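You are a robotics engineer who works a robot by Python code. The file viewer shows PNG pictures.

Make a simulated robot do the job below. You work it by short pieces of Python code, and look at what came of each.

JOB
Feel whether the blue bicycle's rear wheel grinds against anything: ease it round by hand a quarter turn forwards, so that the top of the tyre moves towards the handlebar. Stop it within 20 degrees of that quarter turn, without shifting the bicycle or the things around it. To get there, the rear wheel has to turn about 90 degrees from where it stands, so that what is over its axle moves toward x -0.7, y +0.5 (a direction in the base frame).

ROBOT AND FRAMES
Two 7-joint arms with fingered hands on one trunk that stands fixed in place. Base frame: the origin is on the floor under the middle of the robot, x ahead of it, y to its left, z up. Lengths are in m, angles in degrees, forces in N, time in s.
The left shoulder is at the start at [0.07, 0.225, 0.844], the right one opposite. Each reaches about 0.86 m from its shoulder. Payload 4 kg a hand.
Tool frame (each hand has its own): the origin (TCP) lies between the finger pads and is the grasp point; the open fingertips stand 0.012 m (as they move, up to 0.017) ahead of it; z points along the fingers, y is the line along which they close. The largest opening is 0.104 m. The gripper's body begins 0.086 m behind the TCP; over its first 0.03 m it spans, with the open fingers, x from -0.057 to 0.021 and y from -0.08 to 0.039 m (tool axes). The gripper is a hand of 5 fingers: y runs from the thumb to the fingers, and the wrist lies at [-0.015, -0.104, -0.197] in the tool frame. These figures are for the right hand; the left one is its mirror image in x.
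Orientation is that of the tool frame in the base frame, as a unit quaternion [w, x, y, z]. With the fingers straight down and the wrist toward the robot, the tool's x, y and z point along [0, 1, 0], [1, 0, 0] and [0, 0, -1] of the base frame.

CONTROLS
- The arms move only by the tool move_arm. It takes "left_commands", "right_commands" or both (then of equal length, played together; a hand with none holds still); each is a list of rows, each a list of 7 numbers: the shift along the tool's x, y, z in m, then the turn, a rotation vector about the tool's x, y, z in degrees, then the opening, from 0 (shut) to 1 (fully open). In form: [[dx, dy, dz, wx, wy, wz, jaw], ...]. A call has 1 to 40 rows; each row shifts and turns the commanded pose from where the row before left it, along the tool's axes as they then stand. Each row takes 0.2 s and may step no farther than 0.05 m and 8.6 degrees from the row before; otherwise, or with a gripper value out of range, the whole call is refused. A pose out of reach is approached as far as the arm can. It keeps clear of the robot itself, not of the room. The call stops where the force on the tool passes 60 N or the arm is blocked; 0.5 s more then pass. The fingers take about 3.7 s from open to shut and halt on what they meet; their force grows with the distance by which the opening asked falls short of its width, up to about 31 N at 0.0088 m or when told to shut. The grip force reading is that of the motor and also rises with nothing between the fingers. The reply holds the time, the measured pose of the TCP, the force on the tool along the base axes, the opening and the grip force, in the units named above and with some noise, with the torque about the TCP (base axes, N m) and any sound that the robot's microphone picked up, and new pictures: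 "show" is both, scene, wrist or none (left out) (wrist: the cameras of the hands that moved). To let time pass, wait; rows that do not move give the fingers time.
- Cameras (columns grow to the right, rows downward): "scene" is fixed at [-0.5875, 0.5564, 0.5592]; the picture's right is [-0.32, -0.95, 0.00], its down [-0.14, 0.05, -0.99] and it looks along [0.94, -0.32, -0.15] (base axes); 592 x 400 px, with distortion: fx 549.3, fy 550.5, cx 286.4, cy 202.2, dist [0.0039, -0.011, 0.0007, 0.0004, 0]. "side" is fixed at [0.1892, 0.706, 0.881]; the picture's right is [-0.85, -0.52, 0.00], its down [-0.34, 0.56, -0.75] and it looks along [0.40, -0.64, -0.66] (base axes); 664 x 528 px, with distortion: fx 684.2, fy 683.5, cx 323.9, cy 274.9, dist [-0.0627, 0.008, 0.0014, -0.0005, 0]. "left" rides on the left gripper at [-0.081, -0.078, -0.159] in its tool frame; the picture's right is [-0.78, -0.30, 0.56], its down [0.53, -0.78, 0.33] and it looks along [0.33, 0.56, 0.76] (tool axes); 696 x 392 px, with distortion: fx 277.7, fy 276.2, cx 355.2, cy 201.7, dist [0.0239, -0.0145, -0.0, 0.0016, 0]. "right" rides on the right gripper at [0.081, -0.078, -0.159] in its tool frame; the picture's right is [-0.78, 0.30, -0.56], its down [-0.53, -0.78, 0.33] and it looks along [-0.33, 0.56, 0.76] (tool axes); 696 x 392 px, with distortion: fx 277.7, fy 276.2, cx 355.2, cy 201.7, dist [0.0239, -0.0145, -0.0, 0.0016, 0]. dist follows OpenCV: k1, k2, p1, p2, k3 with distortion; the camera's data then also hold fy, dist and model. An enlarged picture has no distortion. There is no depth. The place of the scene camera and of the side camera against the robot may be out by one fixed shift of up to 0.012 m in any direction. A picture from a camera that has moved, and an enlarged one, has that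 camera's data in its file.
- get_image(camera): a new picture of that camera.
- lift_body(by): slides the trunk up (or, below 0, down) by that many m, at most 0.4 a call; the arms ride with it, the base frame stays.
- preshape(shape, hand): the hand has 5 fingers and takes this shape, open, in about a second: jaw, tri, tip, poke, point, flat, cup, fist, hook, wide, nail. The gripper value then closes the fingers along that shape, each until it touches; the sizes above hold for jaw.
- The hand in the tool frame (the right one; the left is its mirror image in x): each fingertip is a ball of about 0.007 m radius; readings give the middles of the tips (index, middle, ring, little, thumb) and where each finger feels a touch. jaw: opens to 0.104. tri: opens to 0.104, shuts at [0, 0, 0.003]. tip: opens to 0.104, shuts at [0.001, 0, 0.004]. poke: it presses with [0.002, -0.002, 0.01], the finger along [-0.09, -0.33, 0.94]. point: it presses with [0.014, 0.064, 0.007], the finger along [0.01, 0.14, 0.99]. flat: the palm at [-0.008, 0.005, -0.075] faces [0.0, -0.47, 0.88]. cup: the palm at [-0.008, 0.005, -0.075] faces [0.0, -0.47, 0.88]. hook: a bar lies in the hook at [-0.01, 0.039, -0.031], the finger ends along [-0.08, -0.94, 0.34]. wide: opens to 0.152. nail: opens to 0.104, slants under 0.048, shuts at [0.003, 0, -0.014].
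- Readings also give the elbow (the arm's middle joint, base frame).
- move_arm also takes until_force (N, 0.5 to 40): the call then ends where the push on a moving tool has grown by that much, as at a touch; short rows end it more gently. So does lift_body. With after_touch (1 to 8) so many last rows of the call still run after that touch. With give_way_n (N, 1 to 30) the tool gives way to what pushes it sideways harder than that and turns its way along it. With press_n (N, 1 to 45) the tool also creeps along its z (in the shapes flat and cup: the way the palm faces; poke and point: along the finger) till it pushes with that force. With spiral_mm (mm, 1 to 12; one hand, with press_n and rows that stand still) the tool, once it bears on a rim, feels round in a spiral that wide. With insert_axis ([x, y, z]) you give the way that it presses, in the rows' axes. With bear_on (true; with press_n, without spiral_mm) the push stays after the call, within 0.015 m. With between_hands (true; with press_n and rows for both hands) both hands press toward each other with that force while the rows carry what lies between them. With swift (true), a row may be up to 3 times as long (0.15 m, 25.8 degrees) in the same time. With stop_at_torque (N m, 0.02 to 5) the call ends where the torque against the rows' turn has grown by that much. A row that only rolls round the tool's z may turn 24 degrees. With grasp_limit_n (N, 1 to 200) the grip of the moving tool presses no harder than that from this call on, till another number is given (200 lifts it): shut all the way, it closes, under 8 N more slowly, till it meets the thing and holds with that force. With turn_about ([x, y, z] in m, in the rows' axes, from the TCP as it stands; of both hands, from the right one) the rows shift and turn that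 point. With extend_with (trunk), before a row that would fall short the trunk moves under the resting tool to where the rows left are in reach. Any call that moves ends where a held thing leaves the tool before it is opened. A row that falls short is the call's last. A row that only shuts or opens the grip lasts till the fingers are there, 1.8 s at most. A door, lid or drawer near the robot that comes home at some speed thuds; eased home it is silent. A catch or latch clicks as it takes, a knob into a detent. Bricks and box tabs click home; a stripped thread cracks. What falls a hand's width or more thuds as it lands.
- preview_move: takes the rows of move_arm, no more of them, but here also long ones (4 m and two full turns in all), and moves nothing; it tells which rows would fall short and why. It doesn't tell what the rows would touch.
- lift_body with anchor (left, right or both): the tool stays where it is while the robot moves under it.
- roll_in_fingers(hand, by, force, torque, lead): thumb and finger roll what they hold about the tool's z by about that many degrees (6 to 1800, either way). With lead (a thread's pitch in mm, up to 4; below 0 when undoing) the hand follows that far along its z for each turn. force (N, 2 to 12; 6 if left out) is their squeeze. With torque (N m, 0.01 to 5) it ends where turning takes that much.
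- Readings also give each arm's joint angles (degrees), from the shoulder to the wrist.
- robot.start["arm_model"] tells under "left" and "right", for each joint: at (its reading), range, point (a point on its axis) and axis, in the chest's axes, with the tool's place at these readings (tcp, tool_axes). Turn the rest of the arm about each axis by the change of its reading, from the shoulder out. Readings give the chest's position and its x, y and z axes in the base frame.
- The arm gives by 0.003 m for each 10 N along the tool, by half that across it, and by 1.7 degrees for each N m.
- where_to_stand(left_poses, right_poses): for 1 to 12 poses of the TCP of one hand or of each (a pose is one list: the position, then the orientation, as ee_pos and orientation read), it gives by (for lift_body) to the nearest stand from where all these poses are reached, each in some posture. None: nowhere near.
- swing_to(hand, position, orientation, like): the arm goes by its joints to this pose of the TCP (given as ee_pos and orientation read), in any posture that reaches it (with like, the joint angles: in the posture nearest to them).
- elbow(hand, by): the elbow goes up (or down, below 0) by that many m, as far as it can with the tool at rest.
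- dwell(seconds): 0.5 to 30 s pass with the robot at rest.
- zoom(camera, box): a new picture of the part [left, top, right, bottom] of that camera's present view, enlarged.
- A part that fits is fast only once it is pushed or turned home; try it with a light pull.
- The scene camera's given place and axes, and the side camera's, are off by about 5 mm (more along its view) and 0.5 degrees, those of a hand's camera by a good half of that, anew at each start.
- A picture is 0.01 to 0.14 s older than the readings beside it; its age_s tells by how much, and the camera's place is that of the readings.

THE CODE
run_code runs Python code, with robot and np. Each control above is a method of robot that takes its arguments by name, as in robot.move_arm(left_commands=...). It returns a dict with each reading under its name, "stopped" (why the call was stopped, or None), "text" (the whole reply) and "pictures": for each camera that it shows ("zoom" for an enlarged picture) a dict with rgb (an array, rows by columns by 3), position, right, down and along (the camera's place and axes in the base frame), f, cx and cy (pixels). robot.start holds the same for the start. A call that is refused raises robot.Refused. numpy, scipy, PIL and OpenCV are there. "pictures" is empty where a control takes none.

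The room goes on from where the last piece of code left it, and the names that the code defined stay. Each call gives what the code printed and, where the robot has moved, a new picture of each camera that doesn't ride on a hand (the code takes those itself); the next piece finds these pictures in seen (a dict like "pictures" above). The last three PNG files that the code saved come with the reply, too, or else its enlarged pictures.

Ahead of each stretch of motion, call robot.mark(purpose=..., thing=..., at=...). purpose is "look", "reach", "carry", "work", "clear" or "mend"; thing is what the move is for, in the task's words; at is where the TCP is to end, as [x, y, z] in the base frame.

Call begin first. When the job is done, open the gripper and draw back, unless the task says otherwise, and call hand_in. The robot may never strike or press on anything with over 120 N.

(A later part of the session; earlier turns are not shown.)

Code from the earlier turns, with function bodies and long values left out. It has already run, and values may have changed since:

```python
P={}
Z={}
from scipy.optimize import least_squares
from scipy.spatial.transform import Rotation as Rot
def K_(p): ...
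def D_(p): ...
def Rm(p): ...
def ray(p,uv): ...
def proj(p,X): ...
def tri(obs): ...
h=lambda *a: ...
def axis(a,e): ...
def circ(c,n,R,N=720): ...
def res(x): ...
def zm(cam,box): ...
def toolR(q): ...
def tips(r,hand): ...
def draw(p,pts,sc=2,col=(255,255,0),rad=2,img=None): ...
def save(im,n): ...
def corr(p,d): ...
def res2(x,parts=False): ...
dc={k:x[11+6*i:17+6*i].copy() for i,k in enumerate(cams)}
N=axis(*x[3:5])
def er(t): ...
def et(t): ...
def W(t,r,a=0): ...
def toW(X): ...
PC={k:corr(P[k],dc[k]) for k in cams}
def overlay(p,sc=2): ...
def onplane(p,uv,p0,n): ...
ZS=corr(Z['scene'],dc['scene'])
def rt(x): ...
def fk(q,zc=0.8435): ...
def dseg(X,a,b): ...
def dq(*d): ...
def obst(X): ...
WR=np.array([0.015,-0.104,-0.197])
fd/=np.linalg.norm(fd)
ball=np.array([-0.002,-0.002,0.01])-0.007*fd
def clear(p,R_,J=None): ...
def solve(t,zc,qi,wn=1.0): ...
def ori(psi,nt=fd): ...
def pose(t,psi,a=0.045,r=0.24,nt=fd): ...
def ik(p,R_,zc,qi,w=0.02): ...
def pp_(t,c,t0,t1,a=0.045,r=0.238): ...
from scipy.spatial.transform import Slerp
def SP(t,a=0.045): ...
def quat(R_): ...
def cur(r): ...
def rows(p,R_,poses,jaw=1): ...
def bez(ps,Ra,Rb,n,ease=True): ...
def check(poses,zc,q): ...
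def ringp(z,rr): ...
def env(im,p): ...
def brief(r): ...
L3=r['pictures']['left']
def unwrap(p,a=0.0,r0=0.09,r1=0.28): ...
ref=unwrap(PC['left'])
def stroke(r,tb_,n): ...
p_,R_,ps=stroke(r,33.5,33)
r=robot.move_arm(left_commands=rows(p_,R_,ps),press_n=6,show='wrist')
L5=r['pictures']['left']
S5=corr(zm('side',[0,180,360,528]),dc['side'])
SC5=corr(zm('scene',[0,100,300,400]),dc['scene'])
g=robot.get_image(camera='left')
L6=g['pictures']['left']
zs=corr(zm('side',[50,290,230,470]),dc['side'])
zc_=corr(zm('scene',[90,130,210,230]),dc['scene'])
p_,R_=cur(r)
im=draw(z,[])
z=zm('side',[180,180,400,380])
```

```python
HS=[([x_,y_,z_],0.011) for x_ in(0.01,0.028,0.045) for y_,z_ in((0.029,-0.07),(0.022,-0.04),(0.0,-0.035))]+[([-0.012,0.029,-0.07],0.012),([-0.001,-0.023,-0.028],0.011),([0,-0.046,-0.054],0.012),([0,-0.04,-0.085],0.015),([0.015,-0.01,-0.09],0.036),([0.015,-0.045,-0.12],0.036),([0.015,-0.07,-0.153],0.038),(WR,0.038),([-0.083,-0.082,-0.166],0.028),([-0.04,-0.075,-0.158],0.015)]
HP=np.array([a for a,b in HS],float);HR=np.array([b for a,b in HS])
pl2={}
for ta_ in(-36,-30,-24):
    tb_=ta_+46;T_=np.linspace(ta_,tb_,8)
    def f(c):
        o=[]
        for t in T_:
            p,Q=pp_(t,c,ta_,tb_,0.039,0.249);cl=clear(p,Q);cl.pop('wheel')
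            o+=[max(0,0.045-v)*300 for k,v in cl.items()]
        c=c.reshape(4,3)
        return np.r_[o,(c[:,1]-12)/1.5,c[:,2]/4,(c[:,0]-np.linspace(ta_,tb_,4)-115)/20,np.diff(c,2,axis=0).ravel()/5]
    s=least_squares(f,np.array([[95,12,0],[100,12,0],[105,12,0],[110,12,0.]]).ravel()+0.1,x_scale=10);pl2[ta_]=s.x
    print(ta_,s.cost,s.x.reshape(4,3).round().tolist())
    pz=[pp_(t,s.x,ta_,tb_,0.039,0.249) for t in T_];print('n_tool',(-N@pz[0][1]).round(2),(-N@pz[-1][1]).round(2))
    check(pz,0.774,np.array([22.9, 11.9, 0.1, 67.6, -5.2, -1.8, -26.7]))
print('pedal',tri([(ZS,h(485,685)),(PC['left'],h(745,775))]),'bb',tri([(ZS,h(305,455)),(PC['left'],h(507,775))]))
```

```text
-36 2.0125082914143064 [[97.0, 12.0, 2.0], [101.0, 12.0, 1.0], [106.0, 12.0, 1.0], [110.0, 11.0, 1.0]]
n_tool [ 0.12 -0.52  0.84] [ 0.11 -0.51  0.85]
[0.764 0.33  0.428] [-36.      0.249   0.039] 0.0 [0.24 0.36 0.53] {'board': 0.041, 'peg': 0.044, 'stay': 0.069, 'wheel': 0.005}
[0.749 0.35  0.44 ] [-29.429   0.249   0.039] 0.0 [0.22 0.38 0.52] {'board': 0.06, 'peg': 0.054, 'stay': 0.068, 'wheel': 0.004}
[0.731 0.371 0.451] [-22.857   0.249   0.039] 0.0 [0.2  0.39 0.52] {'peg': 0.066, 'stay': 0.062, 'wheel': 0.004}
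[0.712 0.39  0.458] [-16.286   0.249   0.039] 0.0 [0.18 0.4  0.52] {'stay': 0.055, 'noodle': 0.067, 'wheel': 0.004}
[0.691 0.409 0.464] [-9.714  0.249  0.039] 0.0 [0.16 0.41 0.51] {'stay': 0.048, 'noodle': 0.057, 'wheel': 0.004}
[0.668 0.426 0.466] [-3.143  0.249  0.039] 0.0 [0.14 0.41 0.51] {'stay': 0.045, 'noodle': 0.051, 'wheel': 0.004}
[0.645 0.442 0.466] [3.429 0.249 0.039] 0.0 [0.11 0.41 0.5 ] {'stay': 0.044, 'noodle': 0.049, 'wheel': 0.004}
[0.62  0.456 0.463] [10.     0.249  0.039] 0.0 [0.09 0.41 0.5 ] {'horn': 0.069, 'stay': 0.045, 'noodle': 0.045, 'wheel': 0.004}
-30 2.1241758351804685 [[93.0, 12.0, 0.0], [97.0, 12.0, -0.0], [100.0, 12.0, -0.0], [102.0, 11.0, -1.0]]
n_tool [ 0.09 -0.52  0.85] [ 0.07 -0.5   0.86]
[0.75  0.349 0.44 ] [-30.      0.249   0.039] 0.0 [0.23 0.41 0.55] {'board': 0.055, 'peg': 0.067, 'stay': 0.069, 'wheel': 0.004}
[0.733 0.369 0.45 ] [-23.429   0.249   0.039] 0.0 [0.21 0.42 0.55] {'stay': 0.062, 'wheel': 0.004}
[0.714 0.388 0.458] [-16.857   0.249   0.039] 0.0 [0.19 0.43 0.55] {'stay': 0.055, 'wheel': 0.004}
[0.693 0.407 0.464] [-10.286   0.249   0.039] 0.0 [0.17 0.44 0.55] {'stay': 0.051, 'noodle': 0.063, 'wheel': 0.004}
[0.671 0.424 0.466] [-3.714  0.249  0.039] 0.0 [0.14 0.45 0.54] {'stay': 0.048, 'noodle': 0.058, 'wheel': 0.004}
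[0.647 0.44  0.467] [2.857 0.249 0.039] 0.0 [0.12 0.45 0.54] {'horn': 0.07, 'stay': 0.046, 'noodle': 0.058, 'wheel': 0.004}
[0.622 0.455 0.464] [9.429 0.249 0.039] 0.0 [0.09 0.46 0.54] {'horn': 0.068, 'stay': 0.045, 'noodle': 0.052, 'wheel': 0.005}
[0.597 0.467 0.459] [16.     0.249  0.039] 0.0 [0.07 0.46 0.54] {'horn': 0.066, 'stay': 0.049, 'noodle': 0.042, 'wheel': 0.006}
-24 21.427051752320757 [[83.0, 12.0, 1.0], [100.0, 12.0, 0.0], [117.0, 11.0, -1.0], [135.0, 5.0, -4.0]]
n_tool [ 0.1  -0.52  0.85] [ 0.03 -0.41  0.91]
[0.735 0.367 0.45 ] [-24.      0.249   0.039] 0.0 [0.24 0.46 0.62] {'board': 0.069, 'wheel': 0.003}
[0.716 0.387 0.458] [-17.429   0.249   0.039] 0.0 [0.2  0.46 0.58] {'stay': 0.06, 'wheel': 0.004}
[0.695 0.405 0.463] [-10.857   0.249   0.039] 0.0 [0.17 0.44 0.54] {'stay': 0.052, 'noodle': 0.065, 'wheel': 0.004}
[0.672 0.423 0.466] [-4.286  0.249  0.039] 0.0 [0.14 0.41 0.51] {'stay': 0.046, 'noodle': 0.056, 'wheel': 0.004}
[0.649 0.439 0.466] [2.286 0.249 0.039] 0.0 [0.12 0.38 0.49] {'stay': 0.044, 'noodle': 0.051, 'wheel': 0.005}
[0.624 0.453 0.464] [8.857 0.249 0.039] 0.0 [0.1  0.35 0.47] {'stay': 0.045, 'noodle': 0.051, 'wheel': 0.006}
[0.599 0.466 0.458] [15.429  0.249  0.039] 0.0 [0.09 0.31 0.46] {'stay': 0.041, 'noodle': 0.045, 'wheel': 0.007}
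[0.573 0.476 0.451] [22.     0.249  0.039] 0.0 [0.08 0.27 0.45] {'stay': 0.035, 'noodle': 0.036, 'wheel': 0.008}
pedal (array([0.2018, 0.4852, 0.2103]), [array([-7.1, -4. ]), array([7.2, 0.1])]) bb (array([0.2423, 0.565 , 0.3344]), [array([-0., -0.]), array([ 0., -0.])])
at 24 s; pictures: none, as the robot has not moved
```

```python
cf=pl2[-30];t0,t1=-30,16
p_,R_=cur(r);w0=toW(p_+R_@ball);pE,RE=pp_(t0,cf,t0,t1,0.047,0.249)
sl=Slerp([0,1],Rot.from_matrix([R_,RE]));back=[];n=16
for k in np.arange(1,n+1)/n:
    s=min(1,k*k*(3-2*k));Q=sl(s).as_matrix()
    back.append((W(w0[0]+(t0-w0[0])*s,w0[1]+(0.249-w0[1])*s-0.008*np.sin(np.pi*s),w0[2]+(0.047-w0[2])*k+0.02*max(0,np.sin(np.pi*k))**0.7)-Q@ball,Q))
check(back,0.774,np.array(r['left_joint angles']))
assert min(v for p,Q in back for k,v in clear(p,Q).items() if k!='wheel')>0.02
robot.mark(purpose='mend',thing="the blue bicycle's rear wheel",at=[float(v) for v in pE-0.008*N])
r=robot.move_arm(left_commands=rows(p_,R_,back));brief(r)
if not r['stopped']:
    p_,R_=cur(r)
    r=robot.move_arm(left_commands=rows(p_,R_,[(p_-N*s,R_) for s in np.arange(1,14)*0.001]),until_force=2,show='wrist');brief(r)
    L7=r['pictures']['left'];save(np.vstack([ref,unwrap(L7)]),'b.png');print(r['left_fingertips'][0])
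    z=corr(zm('side',[35,180,135,260]),dc['side']);save(draw(z,tips(r,'left')),'a.png')
```

```text
[0.535 0.477 0.43 ] [32.919  0.239  0.044] 0.0 [0.09 0.4  0.5 ] {'stay': 0.059, 'noodle': 0.039, 'wheel': 0.031}
[0.54  0.472 0.436] [30.9    0.238  0.048] 0.0 [0.09 0.4  0.5 ] {'stay': 0.066, 'noodle': 0.047, 'wheel': 0.035}
[0.55  0.466 0.443] [27.761  0.237  0.052] 0.0 [0.1 0.4 0.5] {'noodle': 0.059, 'wheel': 0.038}
[0.563 0.458 0.45 ] [23.691  0.237  0.055] 0.0 [0.1  0.41 0.5 ] {'wheel': 0.039}
[0.579 0.449 0.457] [18.875  0.236  0.058] 0.0 [0.11 0.41 0.5 ] {'wheel': 0.041}
[0.598 0.439 0.463] [13.5    0.235  0.06 ] 0.0 [0.12 0.41 0.5 ] {'wheel': 0.041}
[0.617 0.427 0.467] [7.752 0.235 0.061] 0.0 [0.13 0.41 0.5 ] {'wheel': 0.04}
[0.638 0.415 0.47 ] [1.817 0.236 0.062] 0.0 [0.14 0.4  0.51] {'wheel': 0.039}
[0.658 0.401 0.47 ] [-4.118  0.237  0.062] 0.0 [0.15 0.4  0.51] {'wheel': 0.038}
[0.677 0.388 0.469] [-9.866  0.239  0.062] 0.0 [0.17 0.4  0.51] {'wheel': 0.035}
[0.695 0.375 0.467] [-15.241   0.241   0.061] 0.0 [0.18 0.4  0.52] {'wheel': 0.032}
[0.711 0.363 0.463] [-20.057   0.244   0.06 ] 0.0 [0.19 0.4  0.52] {'wheel': 0.029}
[0.724 0.352 0.458] [-24.128   0.246   0.058] 0.0 [0.2  0.41 0.53] {'wheel': 0.026}
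[0.735 0.345 0.453] [-27.266   0.247   0.056] 0.0 [0.21 0.41 0.54] {'board': 0.067, 'wheel': 0.022}
[0.742 0.341 0.448] [-29.285   0.249   0.053] 0.0 [0.22 0.41 0.55] {'board': 0.06, 'peg': 0.07, 'wheel': 0.018}
[0.747 0.343 0.444] [-30.      0.249   0.047] 0.0 [0.23 0.41 0.55] {'board': 0.057, 'peg': 0.067, 'wheel': 0.012}
stop None t 28.1 tip [-30.003    0.2477   0.0449] F [0.3, 0.0, 0.3] q [32.3, 36.3, -34.8, 66.2, 34.3, 2.9, -37.6] elb [0.2303, 0.4111, 0.5499] chest [0.0005, -0.0003, 0.7739] Fr [-0.4, -0.4, -0.6]
   left joints allow a turn about the tool's z of [60.0, -110.0]
stop stopped in row 13 (left hand): the force on the tool changed by as much as was asked; the commanded pose now lies on the row's line, as far along as the tool got t 31.5 tip [-30.14     0.2498   0.0359] F [-0.1, -1.0, 0.1] q [34.6, 36.9, -38.6, 62.6, 34.9, 5.6, -35.6] elb [0.2387, 0.4144, 0.5591] chest [0.0004, -0.0003, 0.7739] Fr [0.0, -0.2, -0.1]
   left_touch [[-0.0023, -0.0017, 0.0078], None, None, None, None]
   left joints allow a turn about the tool's z of [70.0, -140.0]
   stopped in row 13 (left hand) the force on the tool changed by as much as was asked; the commanded pose now lies on the row's line, as far along as the tool got
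[-0.0018, 0.0011, 0.0018]
at 32 s; pictures: scene, side, b.png, a.png
```

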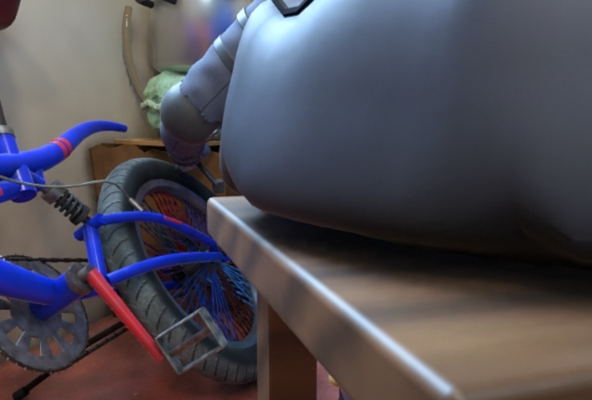

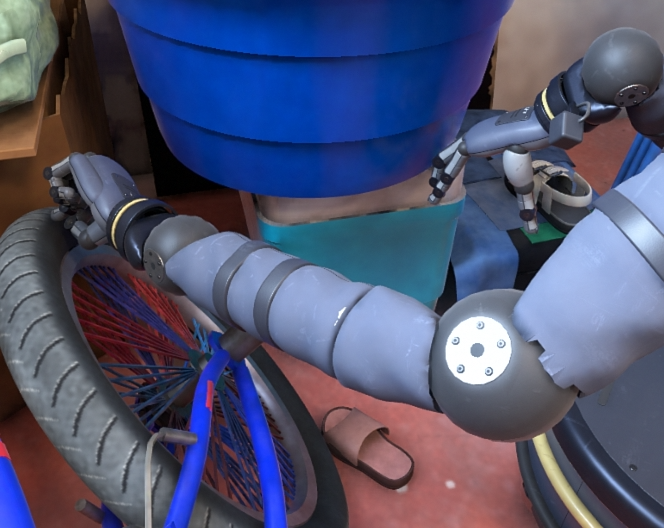

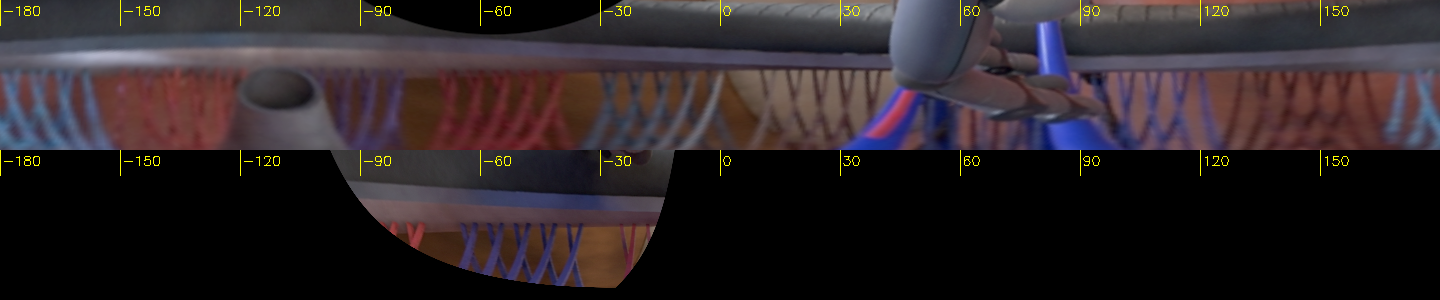

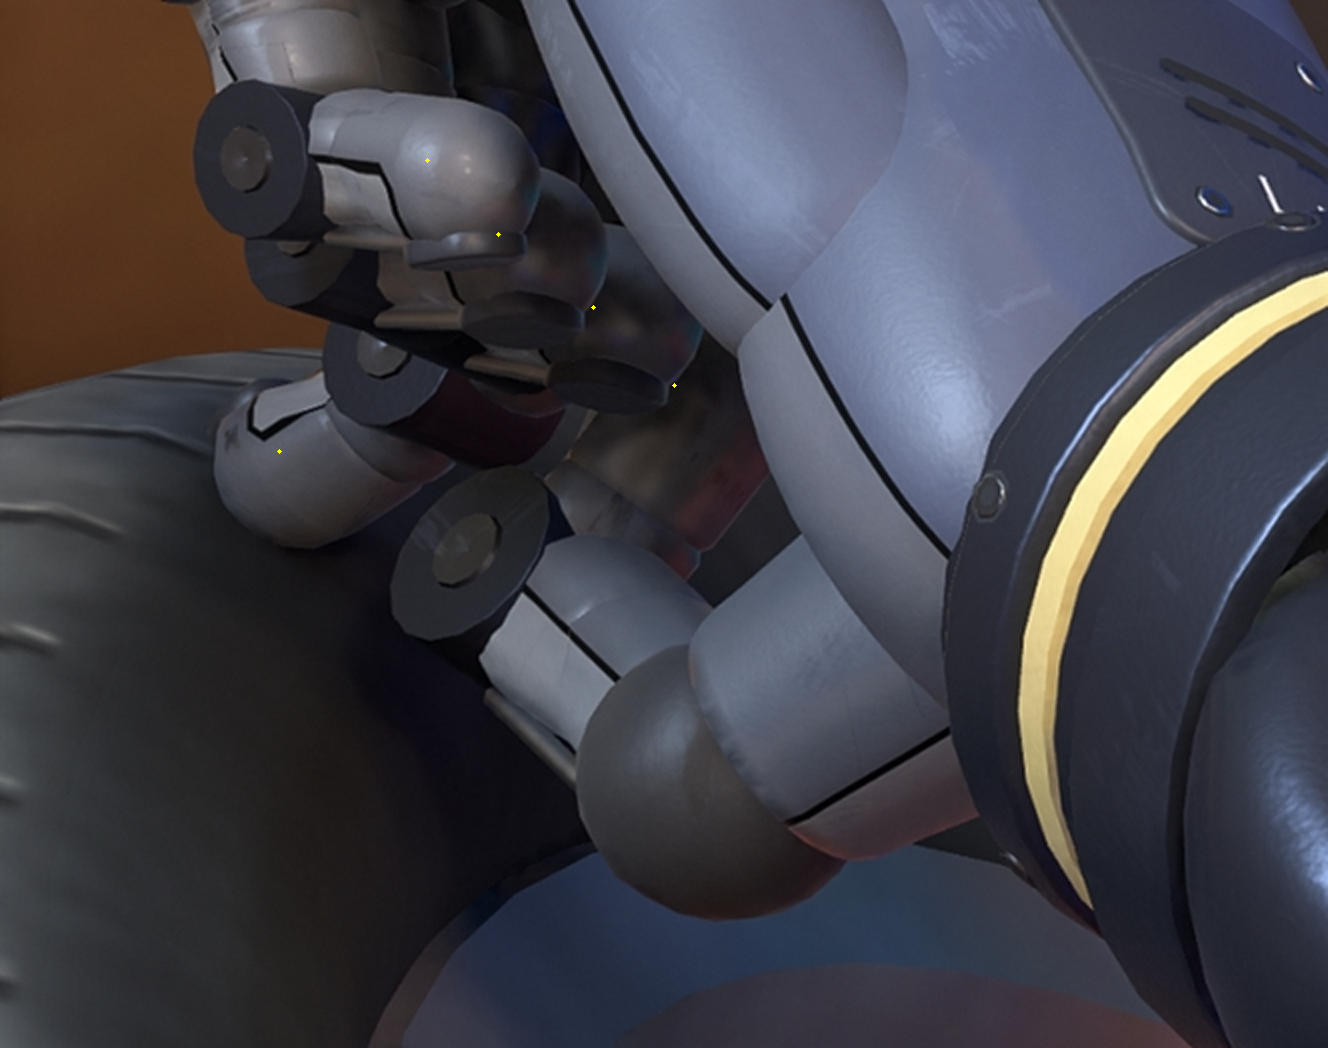

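```python
p_,R_,ps=stroke(r,16,30)
robot.mark(purpose='work',thing="the blue bicycle's rear wheel",at=[float(v) for v in ps[-1][0]])
r=robot.move_arm(left_commands=[[0,0,0,0,0,0,1]]*3+rows(p_,R_,ps),press_n=7,show='wrist');brief(r);print(r['text'])
print('drag',np.array(r['left_force'])@et(16),'normal',np.array(r['left_force'])@N)
L8=r['pictures']['left'];S8=corr(zm('side',[0,180,360,528]),dc['side']);SC8=corr(zm('scene',[0,100,300,400]),dc['scene'])
save(np.vstack([ref,unwrap(L7),unwrap(L8),unwrap(PC['side']),unwrap(S8),unwrap(ZS),unwrap(SC8)]),'b.png');save(draw(L8,[]),'a.png')
```

```text
stop None t 38.6 tip [15.5841  0.2531  0.0299] F [-1.8, -6.9, 8.4] q [-1.8, 51.3, -10.2, 85.5, 39.7, 14.6, -35.9] elb [0.0839, 0.4784, 0.5622] chest [0.0001, -0.0006, 0.7743] Fr [0.0, -0.2, -0.2]
   left_touch [[-0.0034, -0.0005, 0.0073], None, None, None, None]
   left joints allow a turn about the tool's z of [40.0, -100.0]
time_s: 38.6
left_ee_pos: [0.6046, 0.4737, 0.4574]
left_orientation: [0.069, 0.72, 0.415, 0.551]
left_force: [-1.8, -6.9, 8.4]
left_wrist_torque: [-0.05, -0.09, -0.04]
left_gripper_width: 0.0
left_grip_force: 0.0
left_shape: poke
left_fingertips: [[-0.0016, -0.0014, 0.0031], [0.0085, -0.0041, -0.0473], [0.0252, -0.007, -0.0553], [0.0376, -0.0077, -0.0614], [-0.0059, -0.0033, -0.0408]]
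left_touch: [[-0.0034, -0.0005, 0.0073], -, -, -, -]
left_joint angles: [-1.8, 51.3, -10.2, 85.5, 39.7, 14.6, -35.9]
left_elbow: [0.0839, 0.4784, 0.5622]
right_ee_pos: [0.3665, 0.061, 0.4131]
right_orientation: [0.0, 0.707, 0.708, 0.0]
right_force: [0.0, -0.2, -0.2]
right_wrist_torque: [-0.02, -0.01, -0.01]
right_gripper_width: 0.1037
right_grip_force: 0.1
right_shape: jaw
right_fingertips: [[0.0066, 0.058, 0.003], [-0.0108, 0.0587, 0.0034], [-0.0284, 0.0592, 0.0004], [-0.0425, 0.0564, -0.0192], [-0.0007, -0.0596, 0.0013]]
right_joint angles: [4.1, -7.2, -53.8, 116.5, -30.4, -99.3, 41.9]
right_elbow: [0.1058, -0.1669, 0.4502]
left joints allow a turn about the tool's z of: [40.0, -100.0]
trunk travel left (down, up): [-0.269, 0.671]
chest position: [0.0001, -0.0006, 0.7743]
chest axes: [[1.0, 0.0001, 0.0011], [-0.0001, 1.0, 0.0011], [-0.0011, -0.0011, 1.0]]
drag -3.135892558174269 normal 10.293948143419694
at 39 s; pictures: scene, side, b.png, a.png
```

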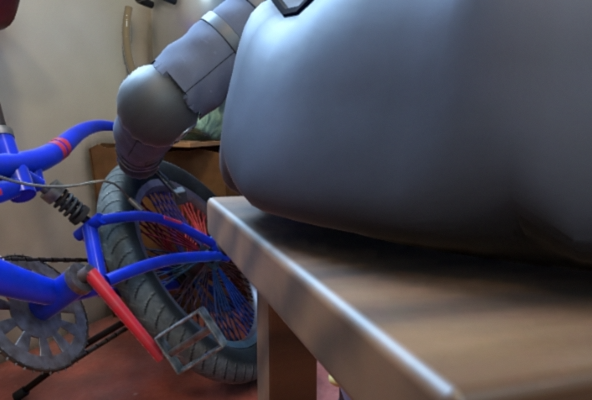

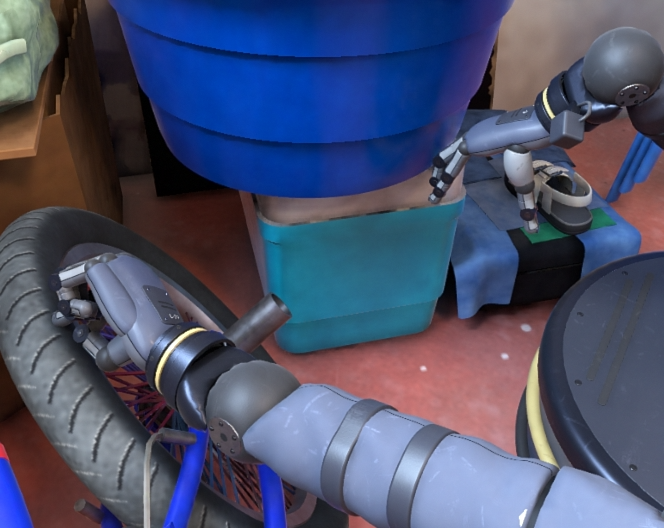

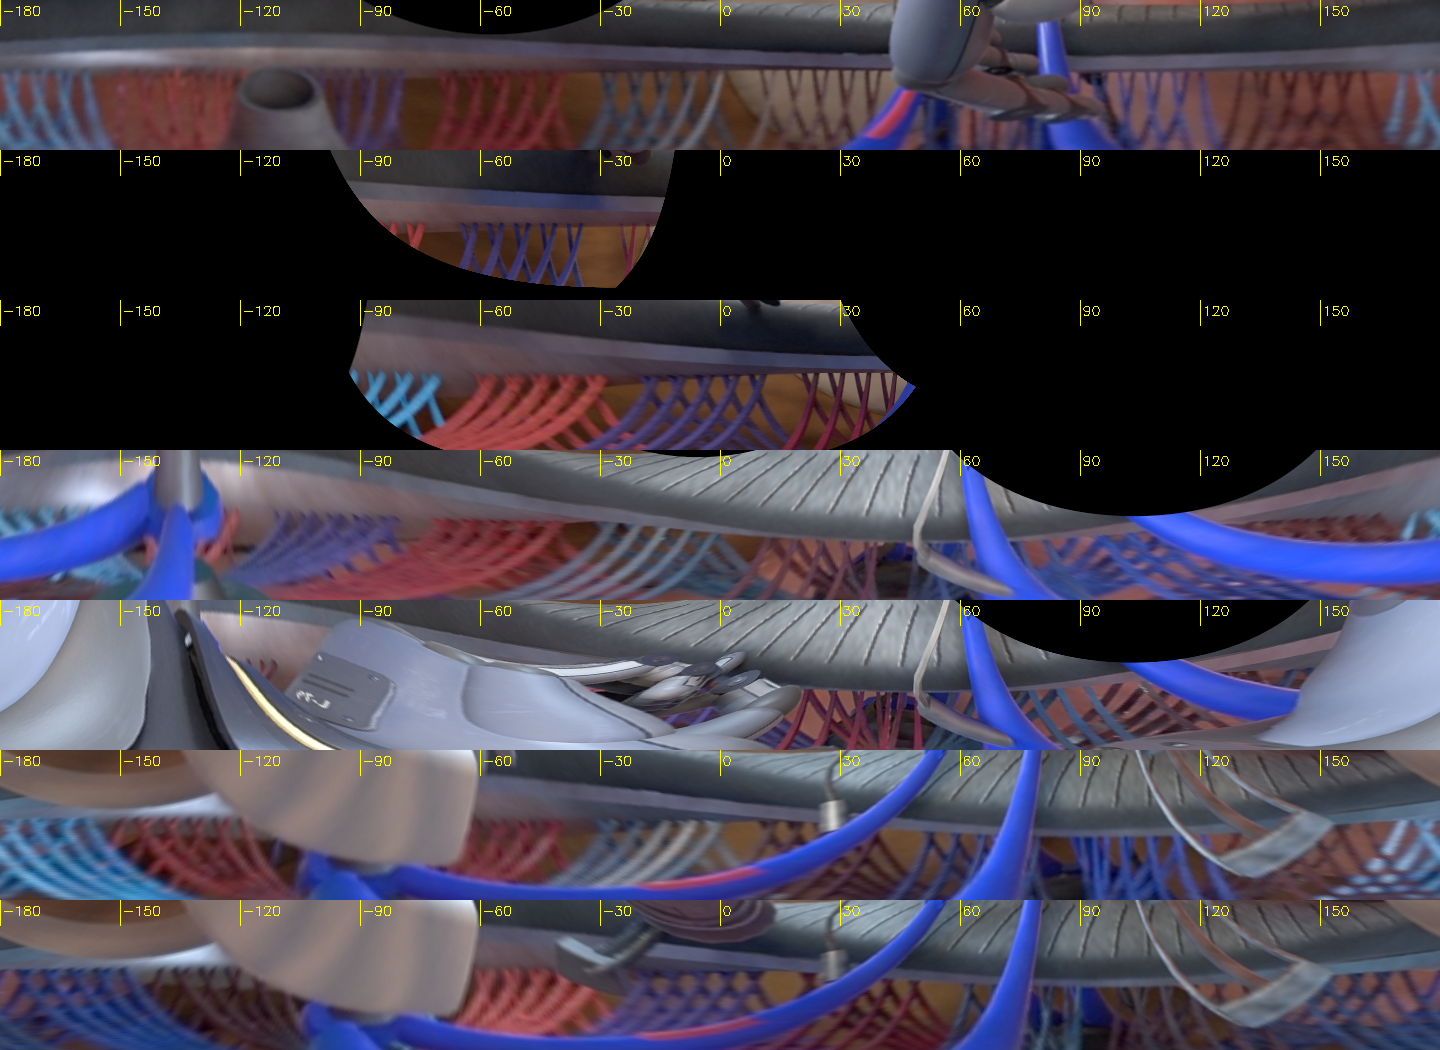

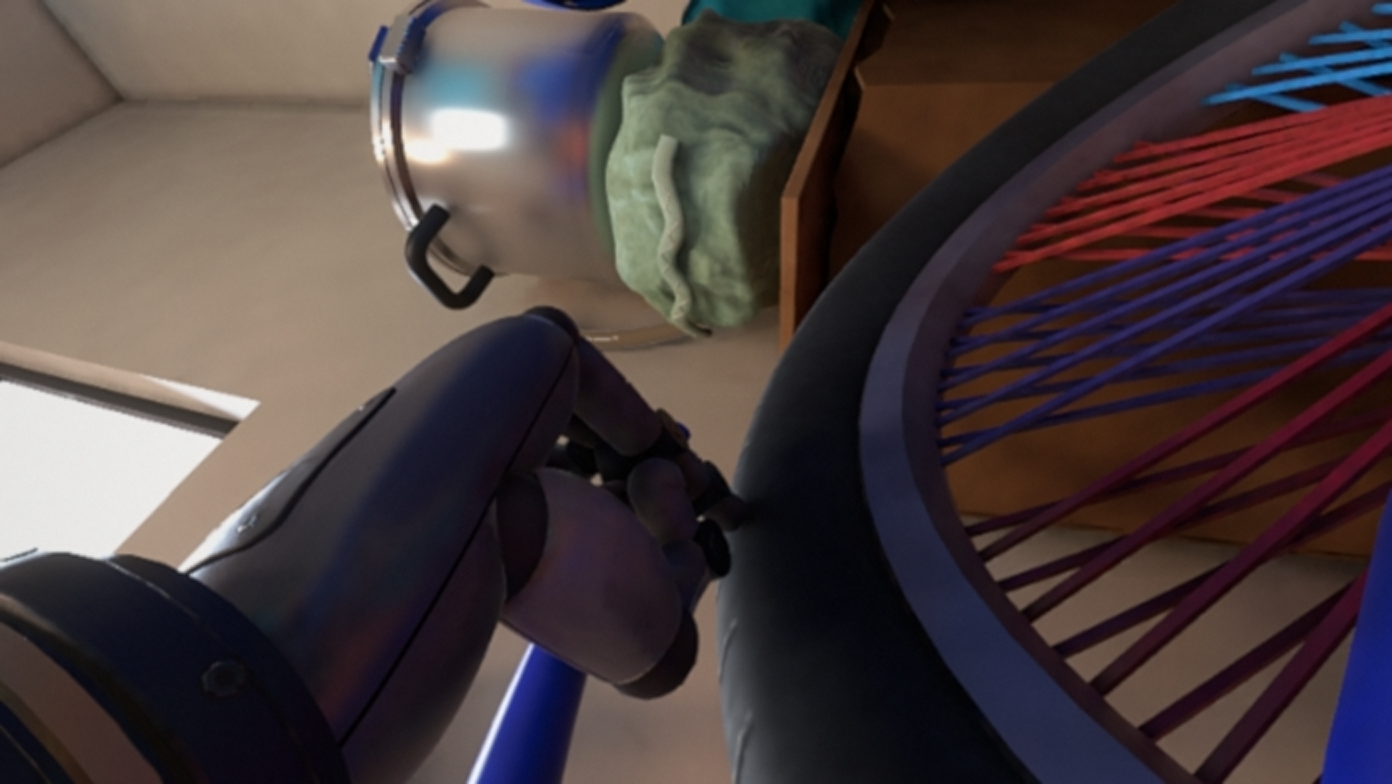

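```python
p_,R_=cur(r);pF=p_+0.15*N+[0,0.01,0.02]
out=[(p_+N*s,R_) for s in(0.002,0.005,0.009)]+bez([p_+0.009*N,p_+0.08*N,pF],R_,R_,9)
check(out[-1:],0.774,np.array(r['left_joint angles']))
robot.mark(purpose='clear',thing="the blue bicycle's rear wheel",at=[float(v) for v in pF])
r=robot.move_arm(left_commands=rows(p_,R_,out));brief(r)
if not r['stopped']:
    r=robot.preshape(shape='jaw',hand='left');brief(r);print(r['left_gripper_width'])
L9=robot.get_image(camera='left')['pictures']['left'];S9=corr(zm('side',[0,180,360,528]),dc['side']);SC9=corr(zm('scene',[0,100,300,400]),dc['scene'])
save(np.vstack([ref,unwrap(L9),unwrap(corr(Z['side'],dc['side'])),unwrap(S9),unwrap(ZS),unwrap(SC9)]),'b.png')
for c,n_ in(('side','a'),('scene','c')):
    g=robot.get_image(camera=c)['pictures'][c]['rgb'];save(np.hstack([g,np.clip(3*np.abs(g.astype(int)-P[c]['rgb']),0,255).astype(np.uint8)]),n_+'.png')
```

```text
[0.535 0.381 0.562] [15.164  0.274  0.185] 0.1 [0.08 0.55 0.71] {}
stop None t 41.5 tip [15.3501  0.2716  0.1788] F [0.1, -1.2, -0.2] q [-15.0, 33.3, 14.2, 121.3, 32.4, -17.6, -42.4] elb [0.017, 0.4075, 0.5033] chest [0.0007, -0.0004, 0.7734] Fr [0.3, -0.2, -0.3]
   left joints allow a turn about the tool's z of [240.0, -50.0]
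stop None t 42.4 tip [5.1434 0.2779 0.2061] F [0.5, 0.0, 0.2] q [-15.0, 33.4, 14.2, 121.2, 32.5, -17.5, -42.4] elb [0.0198, 0.4106, 0.5071] chest [0.0008, -0.0004, 0.7734] Fr [0.7, -0.1, 0.0]
0.0921
at 47 s; pictures: scene, side, b.png, a.png, c.png
```

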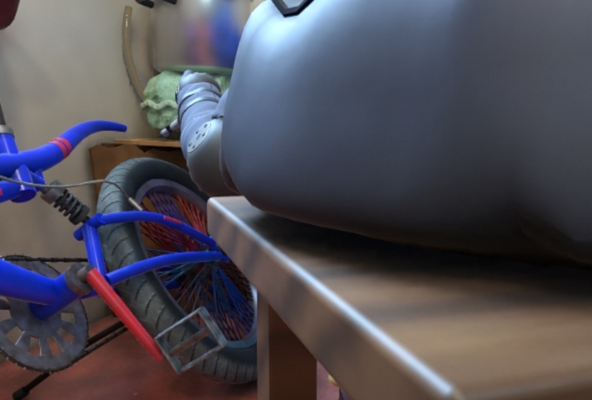

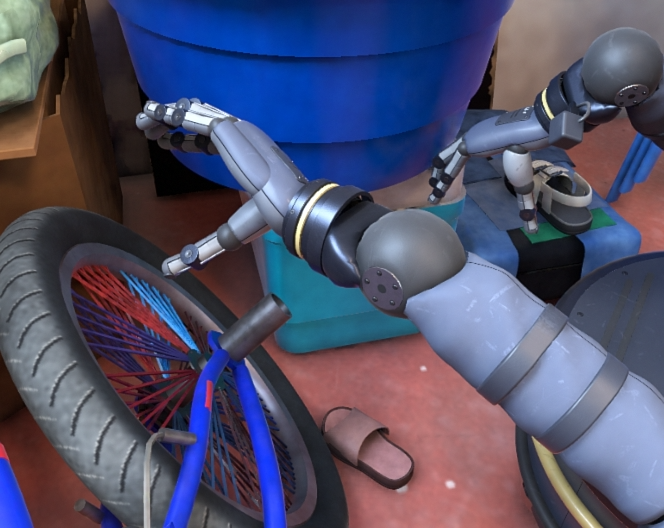

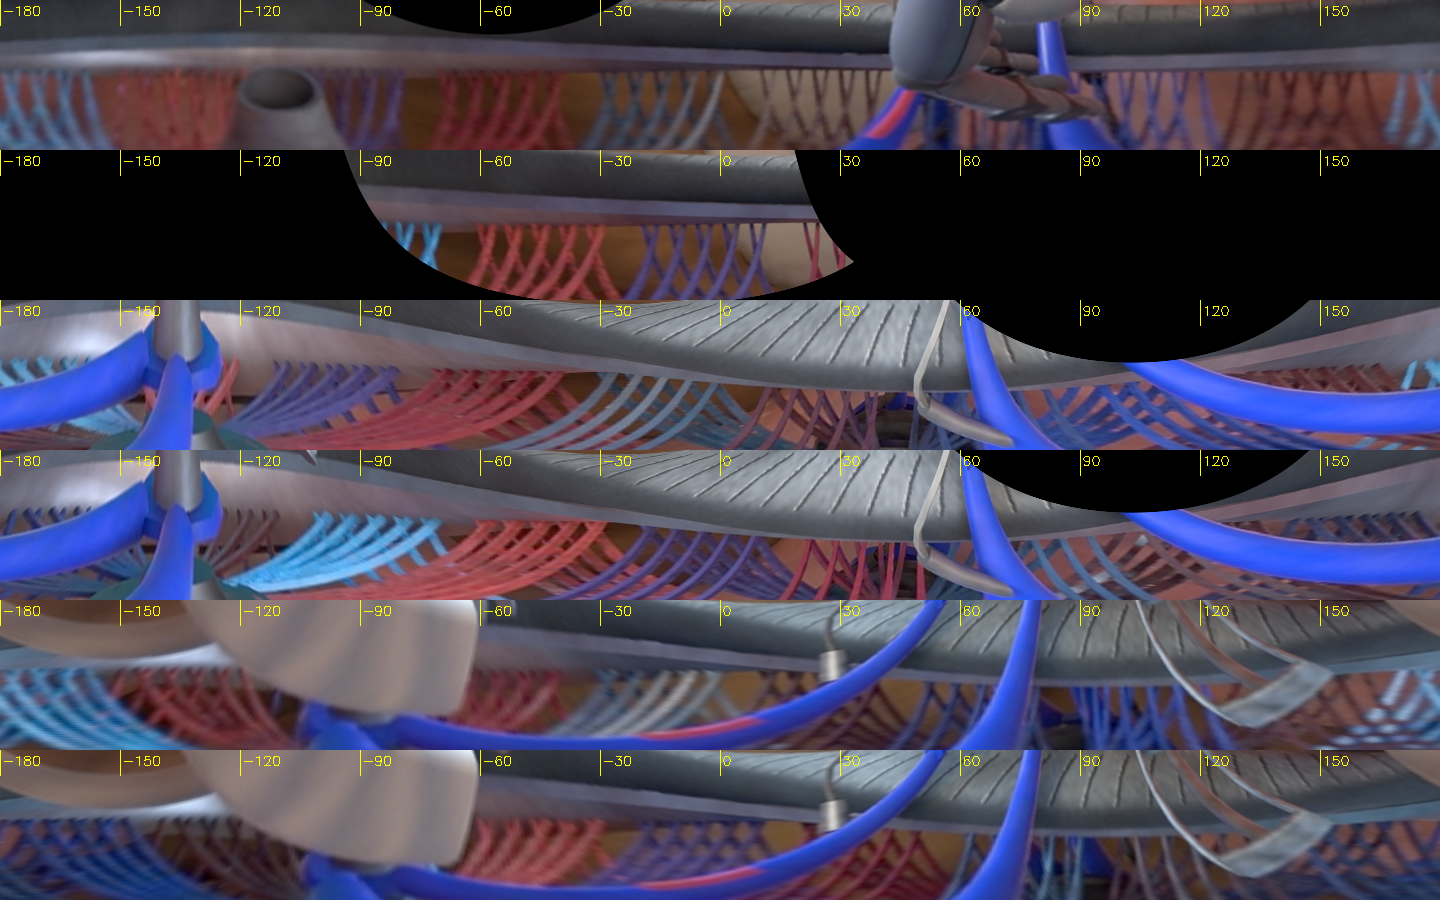

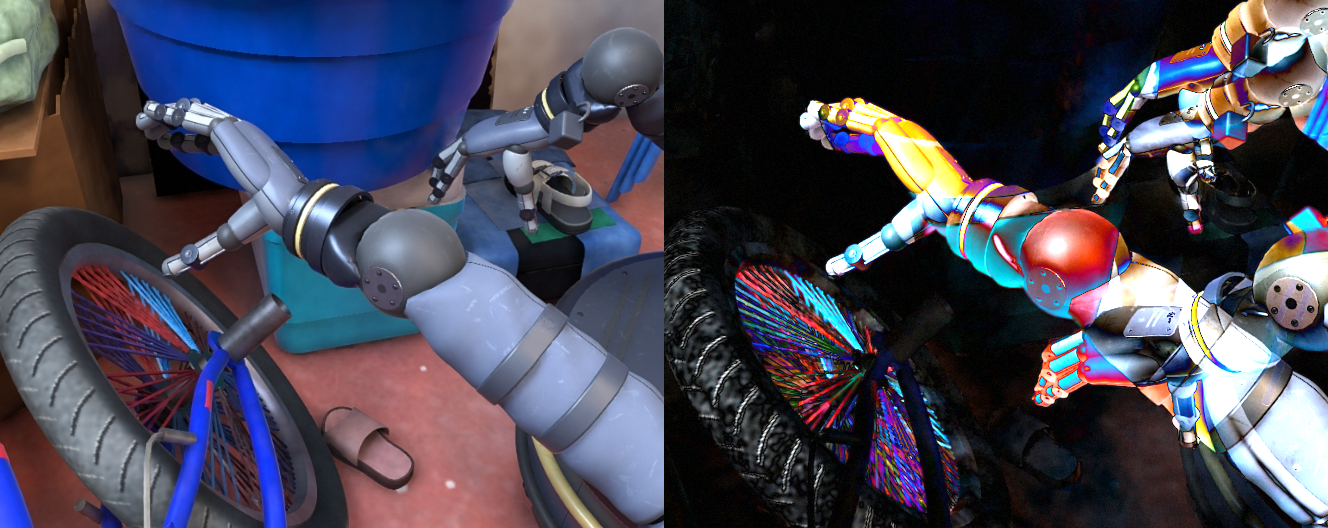

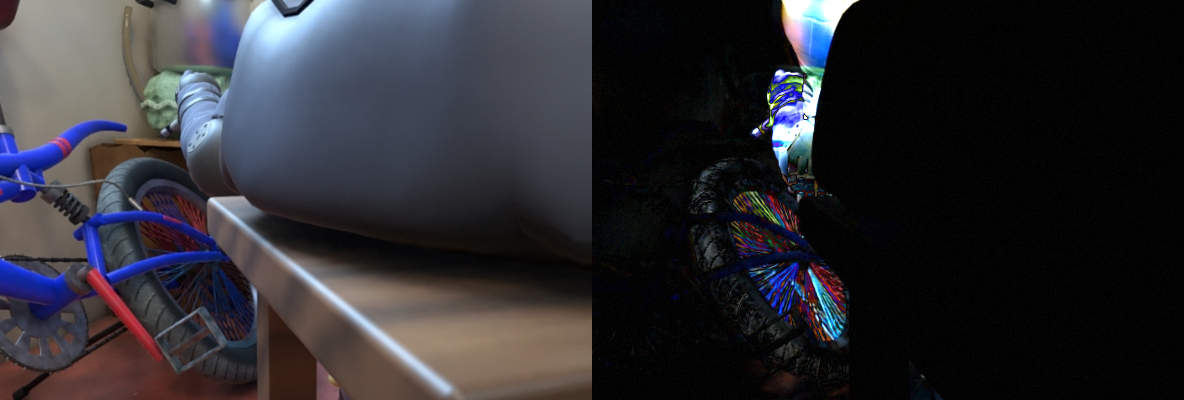

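Request:
hand_in()

```text
Handed in.
```

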